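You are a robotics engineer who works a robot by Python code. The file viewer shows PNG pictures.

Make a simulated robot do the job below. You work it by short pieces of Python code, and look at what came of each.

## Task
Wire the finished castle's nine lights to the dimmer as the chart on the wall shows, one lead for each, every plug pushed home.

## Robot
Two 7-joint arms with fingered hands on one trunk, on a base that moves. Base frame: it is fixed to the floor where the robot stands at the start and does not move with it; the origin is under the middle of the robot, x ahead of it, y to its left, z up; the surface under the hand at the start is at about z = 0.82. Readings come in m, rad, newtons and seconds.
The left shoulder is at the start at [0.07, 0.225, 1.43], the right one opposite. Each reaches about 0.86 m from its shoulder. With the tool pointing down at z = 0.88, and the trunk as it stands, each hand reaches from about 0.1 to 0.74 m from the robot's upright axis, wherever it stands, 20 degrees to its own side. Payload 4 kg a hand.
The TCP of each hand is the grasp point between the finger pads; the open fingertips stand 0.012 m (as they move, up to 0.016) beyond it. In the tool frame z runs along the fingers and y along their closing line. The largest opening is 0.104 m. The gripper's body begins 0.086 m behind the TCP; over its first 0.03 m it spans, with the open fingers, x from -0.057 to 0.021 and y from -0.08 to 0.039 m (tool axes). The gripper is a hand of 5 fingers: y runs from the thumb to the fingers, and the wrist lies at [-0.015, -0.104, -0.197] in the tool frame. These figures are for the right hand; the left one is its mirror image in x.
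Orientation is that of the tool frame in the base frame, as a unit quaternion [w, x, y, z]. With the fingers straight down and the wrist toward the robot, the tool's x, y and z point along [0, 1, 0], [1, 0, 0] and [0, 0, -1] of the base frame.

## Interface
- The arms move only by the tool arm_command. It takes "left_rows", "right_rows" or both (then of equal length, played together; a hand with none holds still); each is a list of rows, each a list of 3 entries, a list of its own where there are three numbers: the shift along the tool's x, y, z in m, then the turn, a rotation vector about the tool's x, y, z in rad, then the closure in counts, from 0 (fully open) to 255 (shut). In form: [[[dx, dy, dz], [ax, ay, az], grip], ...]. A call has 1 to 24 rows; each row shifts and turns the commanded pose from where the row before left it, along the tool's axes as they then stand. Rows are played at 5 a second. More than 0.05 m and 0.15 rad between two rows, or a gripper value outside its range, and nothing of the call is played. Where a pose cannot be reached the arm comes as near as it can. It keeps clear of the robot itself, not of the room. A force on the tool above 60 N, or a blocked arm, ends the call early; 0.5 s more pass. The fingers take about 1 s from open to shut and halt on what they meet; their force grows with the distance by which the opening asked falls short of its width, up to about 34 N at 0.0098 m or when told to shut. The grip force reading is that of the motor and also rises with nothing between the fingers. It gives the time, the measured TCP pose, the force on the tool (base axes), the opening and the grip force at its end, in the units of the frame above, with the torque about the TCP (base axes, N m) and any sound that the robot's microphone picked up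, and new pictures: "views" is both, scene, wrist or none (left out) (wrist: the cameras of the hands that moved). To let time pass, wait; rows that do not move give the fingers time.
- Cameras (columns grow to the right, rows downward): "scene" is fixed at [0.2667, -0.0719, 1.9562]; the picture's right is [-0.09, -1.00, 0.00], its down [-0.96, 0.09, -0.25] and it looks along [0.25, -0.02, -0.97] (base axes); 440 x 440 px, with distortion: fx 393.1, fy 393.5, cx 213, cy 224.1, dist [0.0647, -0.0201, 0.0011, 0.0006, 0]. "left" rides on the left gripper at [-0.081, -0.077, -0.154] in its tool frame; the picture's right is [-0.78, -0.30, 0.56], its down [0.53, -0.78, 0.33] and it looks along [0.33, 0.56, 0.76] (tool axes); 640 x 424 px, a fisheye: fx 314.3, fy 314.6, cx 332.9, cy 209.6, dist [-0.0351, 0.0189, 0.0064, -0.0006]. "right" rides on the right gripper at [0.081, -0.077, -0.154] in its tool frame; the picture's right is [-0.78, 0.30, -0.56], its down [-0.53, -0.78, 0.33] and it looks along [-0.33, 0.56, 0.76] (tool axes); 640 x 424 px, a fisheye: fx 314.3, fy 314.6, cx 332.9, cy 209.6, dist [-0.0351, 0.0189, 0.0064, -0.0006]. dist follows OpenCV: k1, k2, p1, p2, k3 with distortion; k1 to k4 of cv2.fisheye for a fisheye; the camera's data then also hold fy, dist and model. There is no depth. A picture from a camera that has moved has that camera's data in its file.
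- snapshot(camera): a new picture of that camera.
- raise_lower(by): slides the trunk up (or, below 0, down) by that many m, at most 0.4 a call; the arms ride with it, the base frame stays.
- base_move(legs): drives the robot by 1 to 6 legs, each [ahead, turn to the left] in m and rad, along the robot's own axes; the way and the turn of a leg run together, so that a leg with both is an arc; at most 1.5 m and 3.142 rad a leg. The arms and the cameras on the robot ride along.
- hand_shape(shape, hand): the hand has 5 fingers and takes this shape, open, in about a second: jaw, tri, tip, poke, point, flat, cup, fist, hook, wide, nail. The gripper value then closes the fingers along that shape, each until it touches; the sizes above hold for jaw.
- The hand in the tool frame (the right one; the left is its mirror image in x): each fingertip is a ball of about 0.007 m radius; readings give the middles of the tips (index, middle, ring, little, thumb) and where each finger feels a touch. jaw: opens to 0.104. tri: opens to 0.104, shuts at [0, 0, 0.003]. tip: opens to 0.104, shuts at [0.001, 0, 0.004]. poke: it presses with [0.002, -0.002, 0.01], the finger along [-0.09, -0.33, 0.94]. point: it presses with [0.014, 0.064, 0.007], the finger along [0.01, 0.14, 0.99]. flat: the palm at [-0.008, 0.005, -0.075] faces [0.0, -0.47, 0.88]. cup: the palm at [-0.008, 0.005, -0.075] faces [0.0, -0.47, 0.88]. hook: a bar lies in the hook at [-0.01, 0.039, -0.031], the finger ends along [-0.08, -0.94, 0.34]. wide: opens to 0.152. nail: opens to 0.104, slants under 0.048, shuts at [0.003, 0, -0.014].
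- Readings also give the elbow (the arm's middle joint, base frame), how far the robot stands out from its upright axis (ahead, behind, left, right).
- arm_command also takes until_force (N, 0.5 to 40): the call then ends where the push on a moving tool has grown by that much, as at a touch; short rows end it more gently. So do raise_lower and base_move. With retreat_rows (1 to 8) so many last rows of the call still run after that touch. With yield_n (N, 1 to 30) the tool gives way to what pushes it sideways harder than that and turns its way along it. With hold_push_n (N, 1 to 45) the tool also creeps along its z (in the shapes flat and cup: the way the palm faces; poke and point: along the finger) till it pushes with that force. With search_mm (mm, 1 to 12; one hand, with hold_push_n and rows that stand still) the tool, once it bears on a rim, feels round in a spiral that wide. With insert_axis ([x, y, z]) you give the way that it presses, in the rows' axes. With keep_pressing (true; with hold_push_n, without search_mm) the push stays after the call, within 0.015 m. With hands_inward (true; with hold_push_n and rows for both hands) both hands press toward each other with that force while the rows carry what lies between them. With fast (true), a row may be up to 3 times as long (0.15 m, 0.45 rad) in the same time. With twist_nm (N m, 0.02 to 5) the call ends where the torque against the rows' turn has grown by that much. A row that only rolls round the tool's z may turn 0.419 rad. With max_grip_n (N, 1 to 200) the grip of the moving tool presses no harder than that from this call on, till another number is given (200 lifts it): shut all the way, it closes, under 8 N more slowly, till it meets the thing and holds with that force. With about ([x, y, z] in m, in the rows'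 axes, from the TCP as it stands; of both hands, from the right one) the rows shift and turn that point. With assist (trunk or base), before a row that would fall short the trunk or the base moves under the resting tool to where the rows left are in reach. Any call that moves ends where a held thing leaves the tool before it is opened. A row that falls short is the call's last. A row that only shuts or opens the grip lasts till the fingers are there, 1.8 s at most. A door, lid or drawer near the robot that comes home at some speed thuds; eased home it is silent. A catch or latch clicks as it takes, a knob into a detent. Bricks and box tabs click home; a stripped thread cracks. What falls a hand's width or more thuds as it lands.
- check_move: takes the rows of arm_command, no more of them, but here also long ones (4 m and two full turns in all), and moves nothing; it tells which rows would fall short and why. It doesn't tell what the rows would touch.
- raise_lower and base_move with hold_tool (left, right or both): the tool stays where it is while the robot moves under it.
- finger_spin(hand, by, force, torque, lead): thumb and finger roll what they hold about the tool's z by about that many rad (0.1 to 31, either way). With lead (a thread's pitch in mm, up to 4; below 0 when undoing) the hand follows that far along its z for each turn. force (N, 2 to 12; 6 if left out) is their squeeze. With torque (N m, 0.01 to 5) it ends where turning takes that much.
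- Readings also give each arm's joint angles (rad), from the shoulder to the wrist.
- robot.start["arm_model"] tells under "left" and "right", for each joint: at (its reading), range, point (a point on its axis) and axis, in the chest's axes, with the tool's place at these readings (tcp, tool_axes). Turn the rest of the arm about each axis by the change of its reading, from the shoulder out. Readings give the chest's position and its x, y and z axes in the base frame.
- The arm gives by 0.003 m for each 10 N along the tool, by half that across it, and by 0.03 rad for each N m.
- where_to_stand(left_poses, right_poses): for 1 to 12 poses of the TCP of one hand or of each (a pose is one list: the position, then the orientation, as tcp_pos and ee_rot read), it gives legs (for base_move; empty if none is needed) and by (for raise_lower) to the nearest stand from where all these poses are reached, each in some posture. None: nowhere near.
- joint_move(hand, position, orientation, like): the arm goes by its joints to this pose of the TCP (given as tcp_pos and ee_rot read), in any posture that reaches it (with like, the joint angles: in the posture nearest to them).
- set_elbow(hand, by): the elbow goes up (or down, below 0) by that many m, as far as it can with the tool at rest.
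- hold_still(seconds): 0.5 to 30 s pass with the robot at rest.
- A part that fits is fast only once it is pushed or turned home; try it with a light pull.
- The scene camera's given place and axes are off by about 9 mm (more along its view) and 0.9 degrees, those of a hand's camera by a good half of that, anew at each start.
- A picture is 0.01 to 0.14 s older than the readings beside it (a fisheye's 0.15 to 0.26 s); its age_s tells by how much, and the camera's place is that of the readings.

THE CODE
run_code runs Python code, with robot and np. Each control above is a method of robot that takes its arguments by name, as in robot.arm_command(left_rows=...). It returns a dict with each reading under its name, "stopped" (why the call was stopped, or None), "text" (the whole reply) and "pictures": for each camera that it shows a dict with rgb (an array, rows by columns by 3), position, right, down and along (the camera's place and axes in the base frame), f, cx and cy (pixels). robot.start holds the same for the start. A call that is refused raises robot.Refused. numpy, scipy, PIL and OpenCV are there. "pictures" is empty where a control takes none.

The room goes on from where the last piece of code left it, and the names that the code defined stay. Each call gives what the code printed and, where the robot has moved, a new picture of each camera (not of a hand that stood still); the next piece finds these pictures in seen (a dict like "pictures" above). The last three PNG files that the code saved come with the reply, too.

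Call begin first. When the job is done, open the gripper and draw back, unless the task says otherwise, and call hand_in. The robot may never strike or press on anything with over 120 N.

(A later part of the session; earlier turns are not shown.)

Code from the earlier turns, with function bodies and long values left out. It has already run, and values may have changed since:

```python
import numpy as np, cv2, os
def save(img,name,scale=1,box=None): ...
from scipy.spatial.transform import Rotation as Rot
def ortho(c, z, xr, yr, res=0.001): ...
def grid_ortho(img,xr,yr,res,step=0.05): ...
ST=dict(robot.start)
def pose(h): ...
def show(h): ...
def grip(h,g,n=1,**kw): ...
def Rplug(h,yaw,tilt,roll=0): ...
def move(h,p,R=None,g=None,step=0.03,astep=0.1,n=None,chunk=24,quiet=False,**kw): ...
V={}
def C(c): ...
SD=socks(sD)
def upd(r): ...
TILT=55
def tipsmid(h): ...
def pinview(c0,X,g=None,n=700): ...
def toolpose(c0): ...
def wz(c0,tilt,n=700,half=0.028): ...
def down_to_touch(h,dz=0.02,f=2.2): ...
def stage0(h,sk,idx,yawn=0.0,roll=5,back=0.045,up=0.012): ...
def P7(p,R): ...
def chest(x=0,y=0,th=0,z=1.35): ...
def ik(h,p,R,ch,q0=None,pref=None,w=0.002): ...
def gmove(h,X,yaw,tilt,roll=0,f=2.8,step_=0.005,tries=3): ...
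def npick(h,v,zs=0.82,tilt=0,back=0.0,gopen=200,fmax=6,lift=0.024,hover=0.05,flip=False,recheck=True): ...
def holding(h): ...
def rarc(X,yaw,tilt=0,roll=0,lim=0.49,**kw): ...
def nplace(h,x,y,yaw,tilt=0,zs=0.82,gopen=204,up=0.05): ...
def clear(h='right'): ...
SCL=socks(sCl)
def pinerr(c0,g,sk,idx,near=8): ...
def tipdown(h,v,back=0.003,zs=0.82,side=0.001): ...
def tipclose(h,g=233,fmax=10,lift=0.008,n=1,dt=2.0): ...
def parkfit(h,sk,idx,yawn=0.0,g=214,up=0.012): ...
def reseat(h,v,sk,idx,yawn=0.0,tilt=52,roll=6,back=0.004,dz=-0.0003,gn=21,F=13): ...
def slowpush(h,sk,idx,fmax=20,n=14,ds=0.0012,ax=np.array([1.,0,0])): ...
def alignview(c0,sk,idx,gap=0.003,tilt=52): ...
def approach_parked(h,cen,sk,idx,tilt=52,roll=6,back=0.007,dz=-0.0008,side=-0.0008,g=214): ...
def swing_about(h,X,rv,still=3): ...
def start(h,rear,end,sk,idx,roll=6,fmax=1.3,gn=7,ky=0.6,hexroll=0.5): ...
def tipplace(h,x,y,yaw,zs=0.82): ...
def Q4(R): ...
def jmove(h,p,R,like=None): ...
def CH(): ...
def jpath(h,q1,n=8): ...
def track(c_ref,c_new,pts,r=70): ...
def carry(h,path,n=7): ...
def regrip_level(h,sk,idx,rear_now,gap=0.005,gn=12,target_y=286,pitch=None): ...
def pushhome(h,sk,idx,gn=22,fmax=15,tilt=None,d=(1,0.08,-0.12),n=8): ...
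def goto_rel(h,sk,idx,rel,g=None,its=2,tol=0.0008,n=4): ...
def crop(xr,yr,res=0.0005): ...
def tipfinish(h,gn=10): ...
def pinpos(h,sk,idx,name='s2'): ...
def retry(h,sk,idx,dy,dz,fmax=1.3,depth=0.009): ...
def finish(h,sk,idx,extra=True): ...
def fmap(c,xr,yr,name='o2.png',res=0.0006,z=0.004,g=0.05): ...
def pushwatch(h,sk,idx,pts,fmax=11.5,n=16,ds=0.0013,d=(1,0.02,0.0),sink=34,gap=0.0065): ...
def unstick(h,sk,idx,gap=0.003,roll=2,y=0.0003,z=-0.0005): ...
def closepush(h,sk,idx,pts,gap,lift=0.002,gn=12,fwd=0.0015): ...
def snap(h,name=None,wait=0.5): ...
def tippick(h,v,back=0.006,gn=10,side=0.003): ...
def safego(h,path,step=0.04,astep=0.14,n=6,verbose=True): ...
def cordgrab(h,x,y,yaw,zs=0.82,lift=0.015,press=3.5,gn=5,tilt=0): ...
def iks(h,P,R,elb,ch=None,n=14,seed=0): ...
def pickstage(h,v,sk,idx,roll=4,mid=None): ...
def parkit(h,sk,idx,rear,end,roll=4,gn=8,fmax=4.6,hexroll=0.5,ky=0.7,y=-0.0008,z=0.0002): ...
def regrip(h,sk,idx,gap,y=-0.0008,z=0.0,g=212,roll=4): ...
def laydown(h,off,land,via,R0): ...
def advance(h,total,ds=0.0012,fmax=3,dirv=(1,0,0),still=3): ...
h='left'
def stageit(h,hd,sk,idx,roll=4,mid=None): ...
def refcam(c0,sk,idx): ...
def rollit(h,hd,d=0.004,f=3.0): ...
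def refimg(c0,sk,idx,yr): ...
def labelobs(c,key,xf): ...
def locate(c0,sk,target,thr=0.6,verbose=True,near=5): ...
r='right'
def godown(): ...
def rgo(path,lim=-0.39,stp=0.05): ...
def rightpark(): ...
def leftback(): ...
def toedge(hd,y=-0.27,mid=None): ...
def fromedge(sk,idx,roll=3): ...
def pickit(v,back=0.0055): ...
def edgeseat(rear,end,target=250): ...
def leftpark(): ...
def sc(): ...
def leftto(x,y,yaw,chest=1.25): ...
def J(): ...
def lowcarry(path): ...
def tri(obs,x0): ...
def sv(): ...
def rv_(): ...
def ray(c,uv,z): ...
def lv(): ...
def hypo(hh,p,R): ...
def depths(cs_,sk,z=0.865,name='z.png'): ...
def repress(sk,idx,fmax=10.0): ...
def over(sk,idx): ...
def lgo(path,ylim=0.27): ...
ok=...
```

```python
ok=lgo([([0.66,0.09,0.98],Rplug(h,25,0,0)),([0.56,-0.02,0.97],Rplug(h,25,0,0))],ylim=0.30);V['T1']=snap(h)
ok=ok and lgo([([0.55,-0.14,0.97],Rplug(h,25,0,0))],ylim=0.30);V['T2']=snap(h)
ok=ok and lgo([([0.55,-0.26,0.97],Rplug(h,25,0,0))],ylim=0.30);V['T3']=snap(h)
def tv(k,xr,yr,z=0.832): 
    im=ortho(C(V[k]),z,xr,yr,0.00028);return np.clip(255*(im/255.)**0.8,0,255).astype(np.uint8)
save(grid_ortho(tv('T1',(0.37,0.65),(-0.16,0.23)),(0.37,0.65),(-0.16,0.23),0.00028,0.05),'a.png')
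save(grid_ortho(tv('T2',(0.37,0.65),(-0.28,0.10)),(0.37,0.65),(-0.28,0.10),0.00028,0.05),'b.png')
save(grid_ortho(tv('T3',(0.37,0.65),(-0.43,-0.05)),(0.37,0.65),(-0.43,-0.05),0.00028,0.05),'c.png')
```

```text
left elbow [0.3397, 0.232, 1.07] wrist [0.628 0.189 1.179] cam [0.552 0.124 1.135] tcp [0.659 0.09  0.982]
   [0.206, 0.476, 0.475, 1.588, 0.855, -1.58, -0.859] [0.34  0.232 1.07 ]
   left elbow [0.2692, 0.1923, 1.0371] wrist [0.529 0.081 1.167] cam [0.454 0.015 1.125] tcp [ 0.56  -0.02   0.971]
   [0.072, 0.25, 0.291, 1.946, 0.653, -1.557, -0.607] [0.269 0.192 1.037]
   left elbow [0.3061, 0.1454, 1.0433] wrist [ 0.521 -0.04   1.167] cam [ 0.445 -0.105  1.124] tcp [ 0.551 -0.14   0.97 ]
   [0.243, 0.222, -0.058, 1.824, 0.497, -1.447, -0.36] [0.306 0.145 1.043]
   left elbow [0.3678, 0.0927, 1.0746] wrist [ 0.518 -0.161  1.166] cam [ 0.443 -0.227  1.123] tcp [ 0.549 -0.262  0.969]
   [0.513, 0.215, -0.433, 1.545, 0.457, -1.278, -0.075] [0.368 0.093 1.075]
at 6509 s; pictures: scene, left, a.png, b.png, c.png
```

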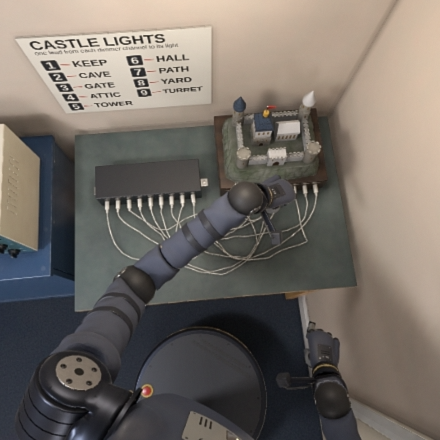

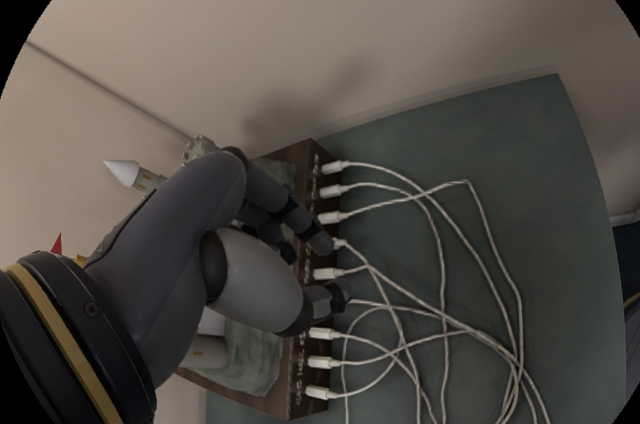

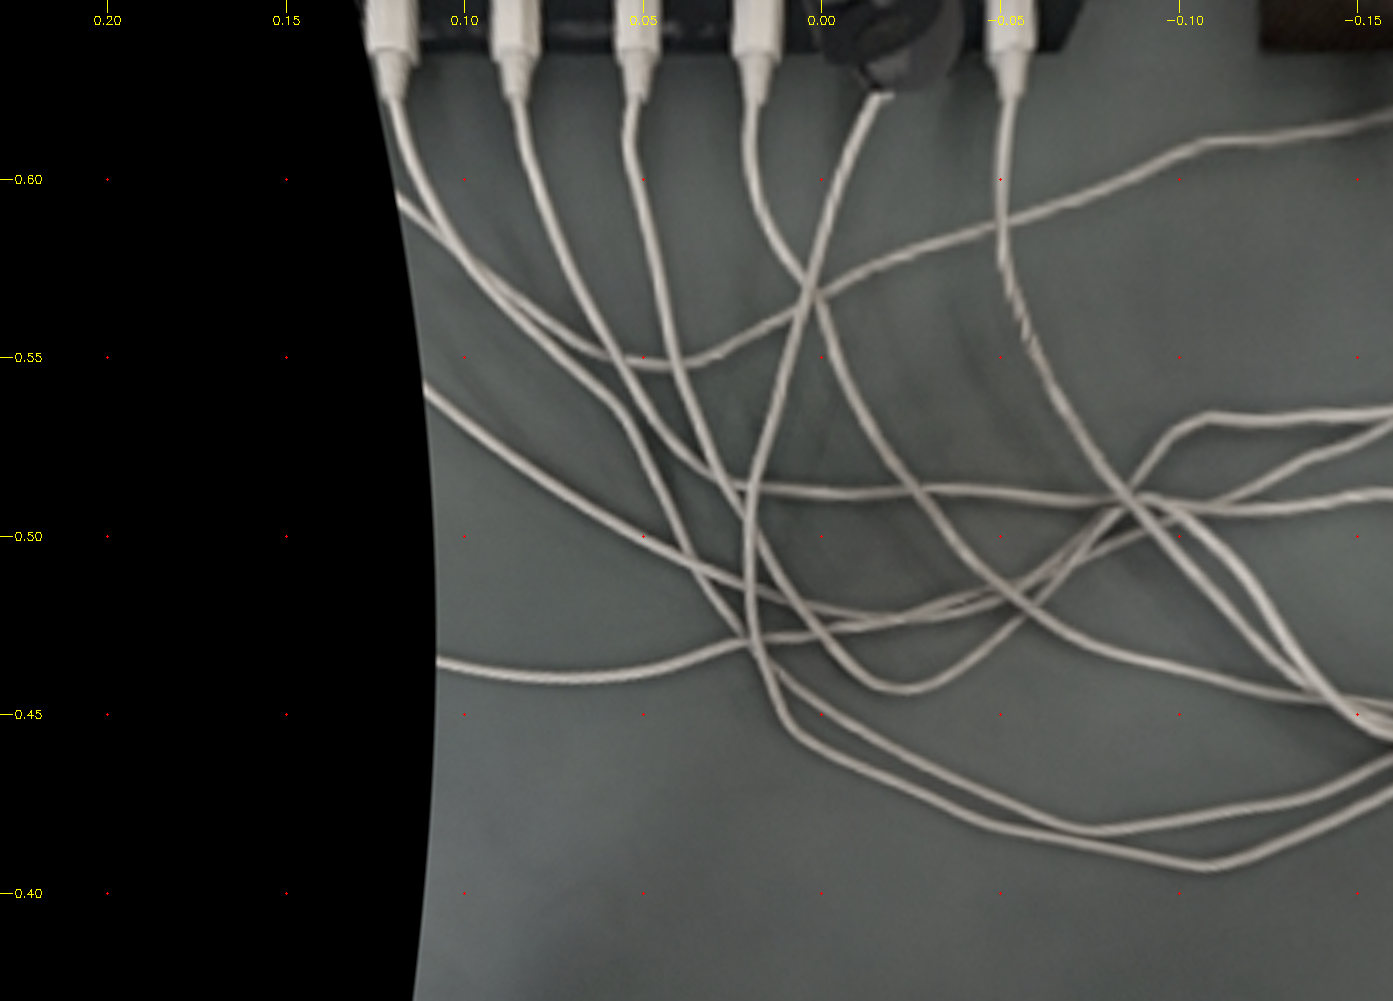

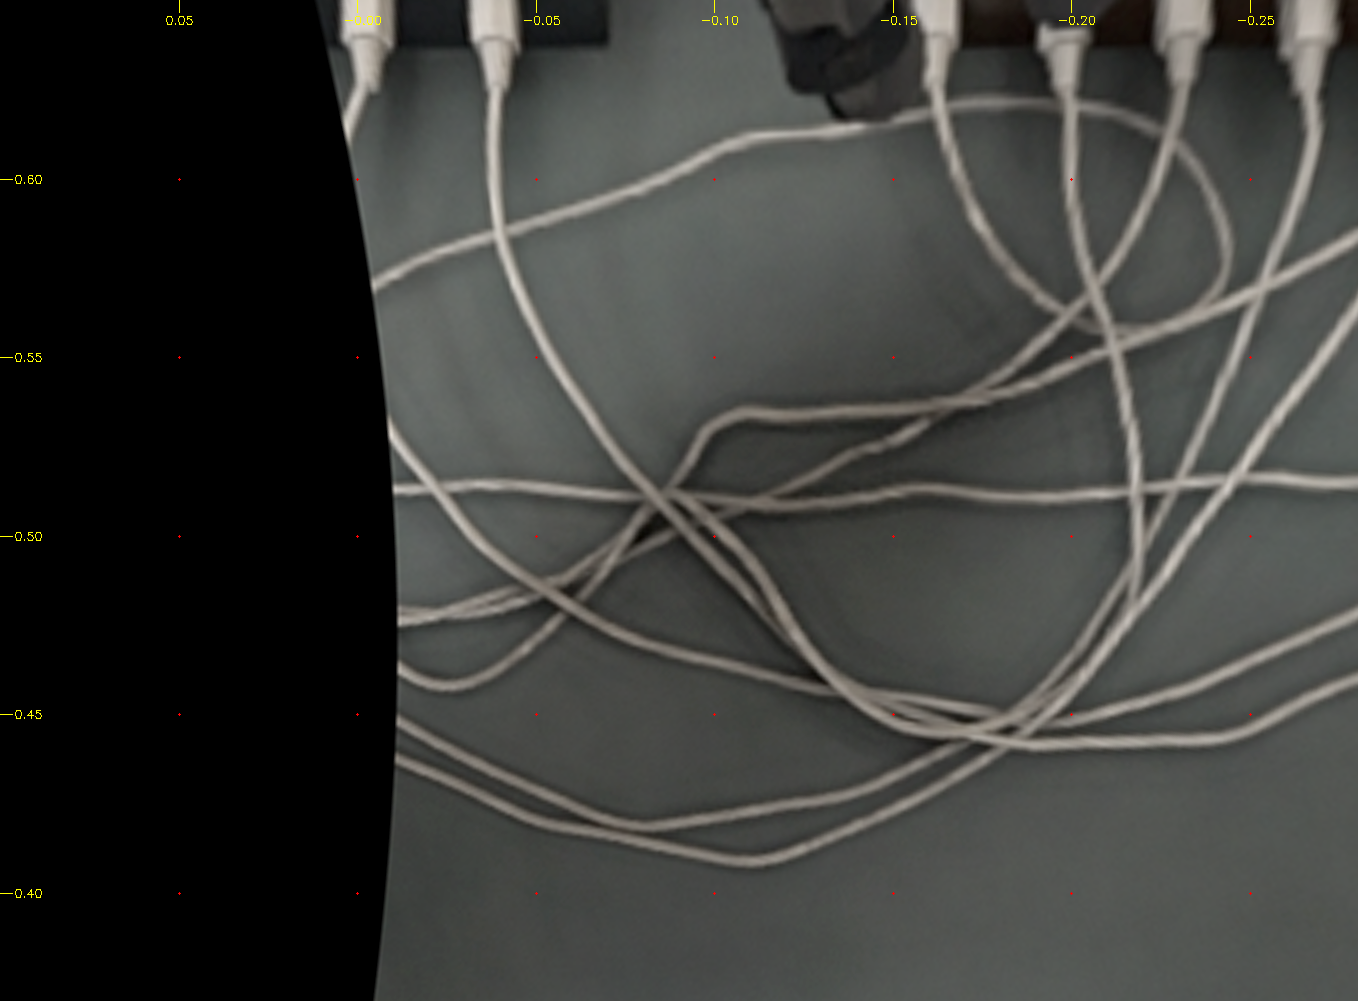

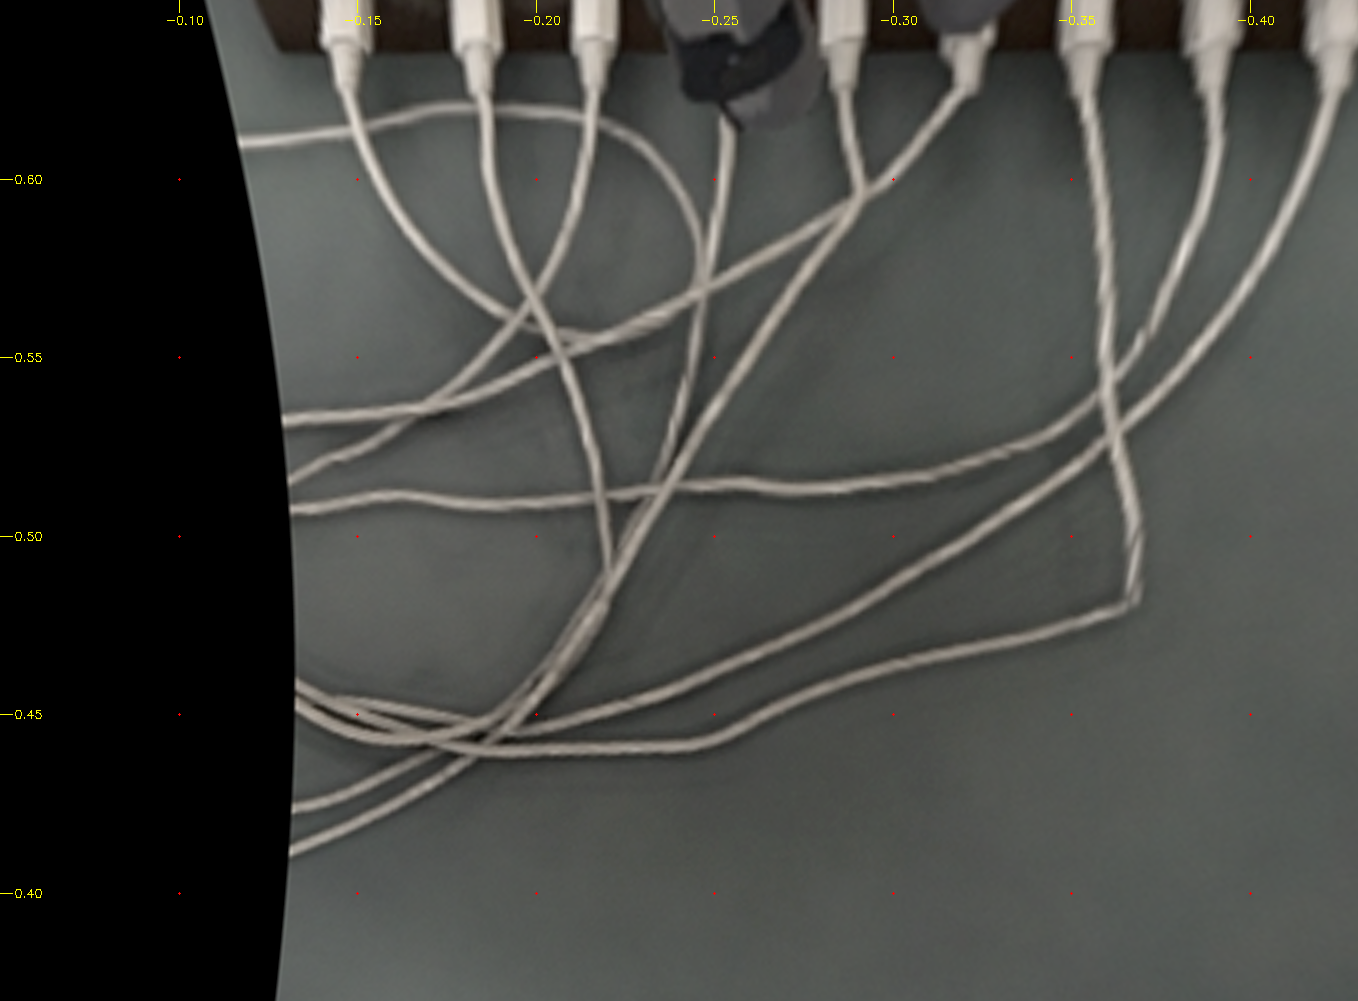

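```python
ok=lgo([([0.52,-0.08,1.0],Rplug(h,35,0,0)),([0.46,0.06,1.0],Rplug(h,55,0,0))],ylim=0.30)
ok=ok and rgo([([0.22,-0.31,0.95],Rplug(r,-105,0,0)),([0.38,-0.32,0.96],Rplug(r,-115,0,0)),([0.48,-0.35,0.955],Rplug(r,-140,0,0)),([0.572,-0.325,0.945],Rplug(r,-156,0,0))],lim=-0.385)
c=snap(r,'TC');depths([snap(r,wait=0) for k in range(4)],SCL)
```

```text
left elbow [0.3184, 0.2511, 1.0685] wrist [0.472 0.014 1.197] cam [ 0.409 -0.063  1.155] tcp [ 0.52  -0.08   1.001]
   [0.096, 0.524, -0.138, 2.114, 0.565, -1.412, 0.068] [0.318 0.251 1.068]
   left elbow [0.1489, 0.2674, 1.0466] wrist [0.383 0.131 1.197] cam [0.35  0.036 1.154] tcp [0.46 0.06 1.  ]
   [-0.382, 0.22, 0.37, 2.471, 0.422, -1.494, -0.044] [0.149 0.267 1.047]
   right elbow [-0.1788, -0.3525, 1.0639] wrist [ 0.116 -0.297  1.148] cam [ 0.167 -0.211  1.105] tcp [ 0.22  -0.309  0.95 ]
   right elbow [-0.0035, -0.3376, 1.046] wrist [ 0.28  -0.288  1.156] cam [ 0.345 -0.212  1.114] tcp [ 0.381 -0.318  0.96 ]
   right elbow [0.0997, -0.3261, 1.0908] wrist [ 0.4   -0.28   1.153] cam [ 0.491 -0.239  1.11 ] tcp [ 0.478 -0.349  0.955]
   right elbow [0.2097, -0.2818, 1.1886] wrist [ 0.513 -0.237  1.14 ] cam [ 0.612 -0.223  1.098] tcp [ 0.571 -0.326  0.944]
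rear [613.3 614.8 619.1 614.8 615.2 615.1 615.2 615.4 615.6]
front [642.  642.1 641.8 642.1 642.4 642.7 642.8 642.9 642.9]
at 6531 s; pictures: scene, right, left, z.png
```

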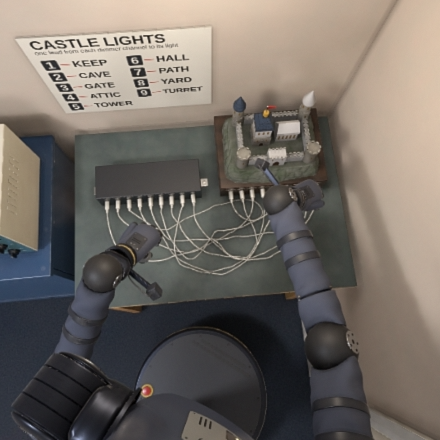

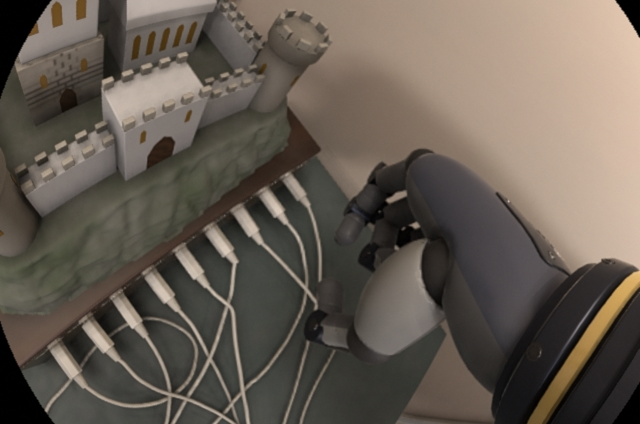

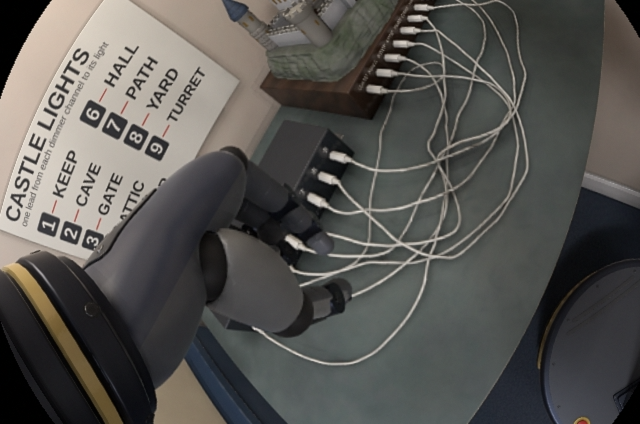

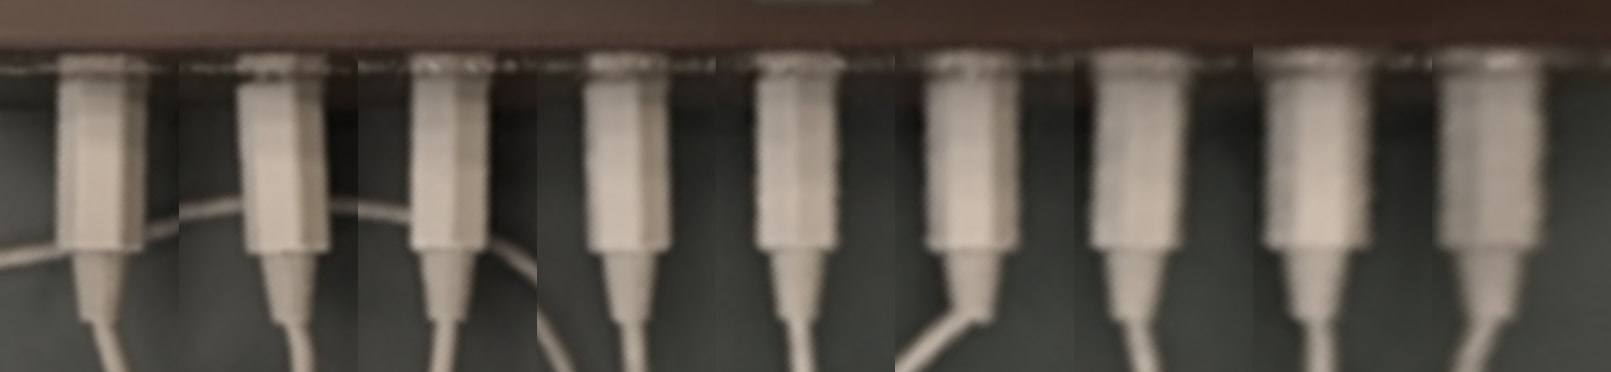

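```python
ok=rgo([([0.48,-0.35,0.96],Rplug(r,-140,0,0)),([0.38,-0.32,0.965],Rplug(r,-115,0,0)),([0.24,-0.31,0.96],Rplug(r,-105,0,0)),([0.21,-0.31,0.93],Rplug(r,-105,0,0))],lim=-0.385)
upd(robot.raise_lower(by=1.432-ST['chest position'][2]))
print(ok,leftpark())
grip(h,0,6);grip(r,0,6);upd(robot.hold_still(seconds=10));show(h);show(r)
cs=snap('scene',wait=0);save(cv2.resize(cs['rgb'][80:320,70:360],(1160,960),interpolation=cv2.INTER_CUBIC),'n.png');print(repr(ST['heard']))
```

```text
lowered [0.1126, -0.3901, 1.1351]
   right elbow [0.1126, -0.3901, 1.1351] wrist [ 0.404 -0.282  1.159] cam [ 0.494 -0.24   1.116] tcp [ 0.482 -0.35   0.961]
  lowered [0.0669, -0.3617, 1.0854]
  lowered [-0.0037, -0.3106, 1.0385]
   right elbow [-0.0037, -0.3106, 1.0385] wrist [ 0.279 -0.288  1.163] cam [ 0.344 -0.213  1.12 ] tcp [ 0.38  -0.318  0.966]
   right elbow [-0.1517, -0.3553, 1.0565] wrist [ 0.136 -0.298  1.158] cam [ 0.187 -0.212  1.115] tcp [ 0.241 -0.31   0.961]
   right elbow [-0.1961, -0.3446, 1.0689] wrist [ 0.104 -0.298  1.127] cam [ 0.155 -0.212  1.085] tcp [ 0.208 -0.31   0.93 ]
   left elbow [-0.0825, 0.2828, 1.2825] wrist [0.111 0.355 1.046] cam [0.137 0.259 1.003] tcp [0.215 0.34  0.849]
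True True
left t=6570.7 p [0.215  0.3394 0.8495] F [-0.1  0.4  0.5] w 0.104 gf 0.2 elb [-0.0779  0.2776  1.2885] out [0.415, 0.299, 0.466, 0.477] stop None
right t=6570.7 p [ 0.2087 -0.3086  1.0123] F [ 0.3  0.2 -0.7] w 0.0971 gf 0.0 elb [-0.1956 -0.3499  1.1537] out [0.415, 0.299, 0.466, 0.477] stop None
''
at 6571 s; pictures: scene, right, left, n.png
```

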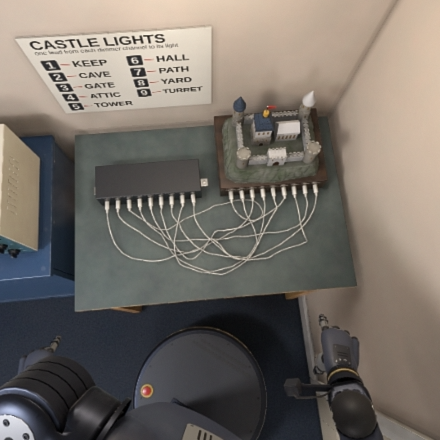

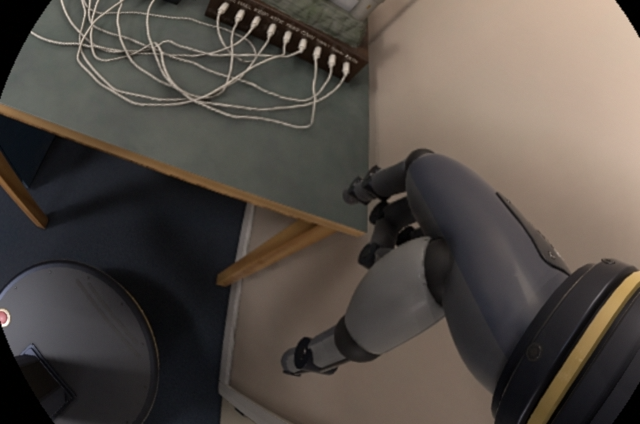

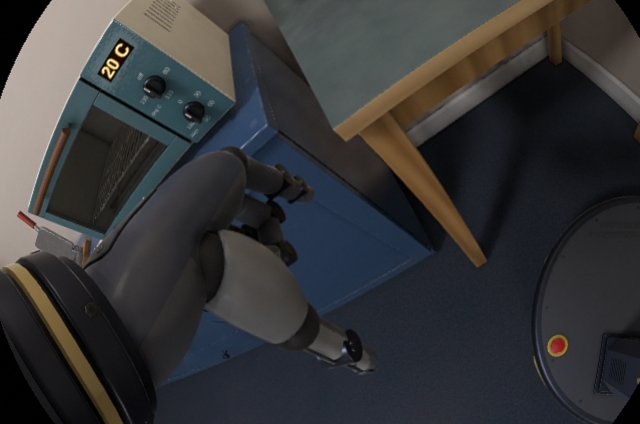

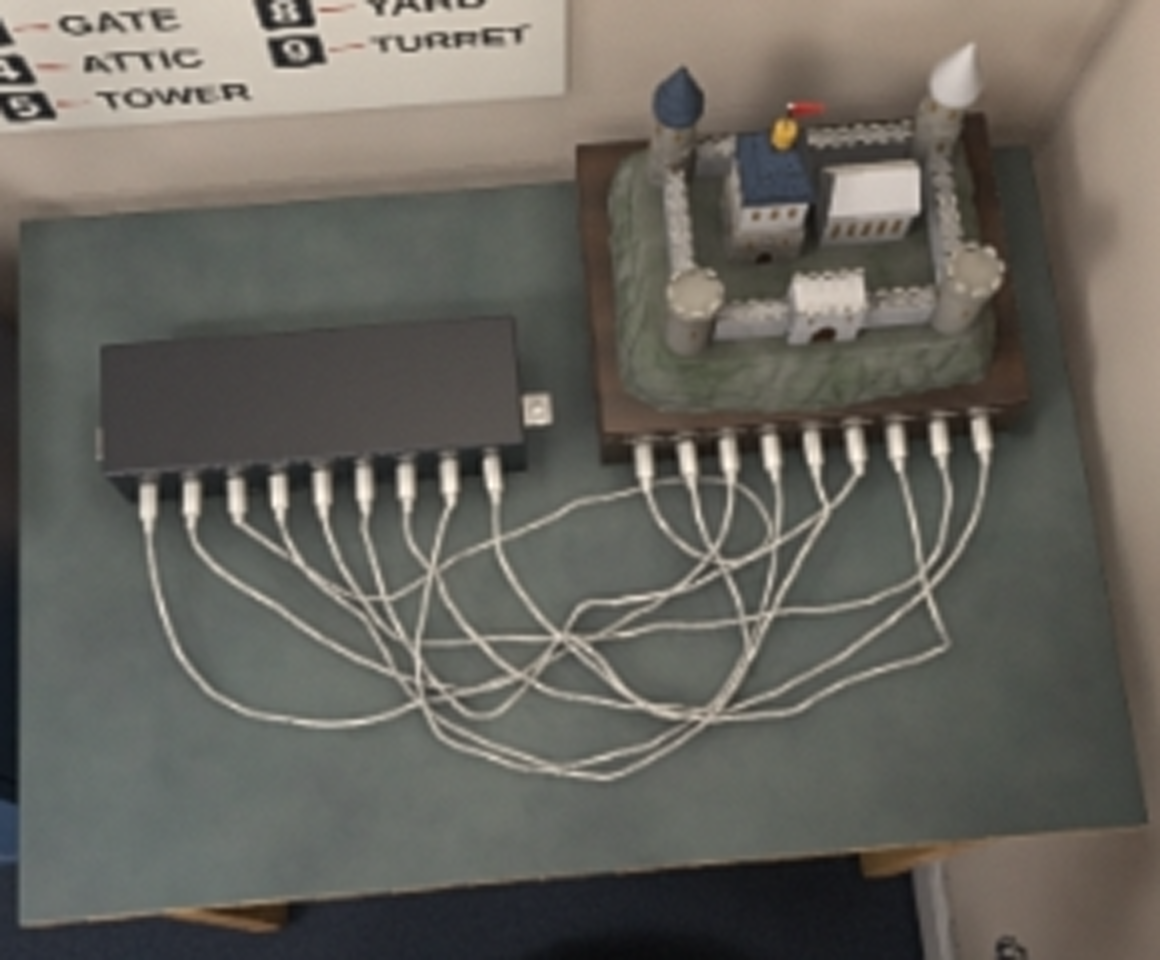

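Request:
hand_in()

```text
Handed in.
```

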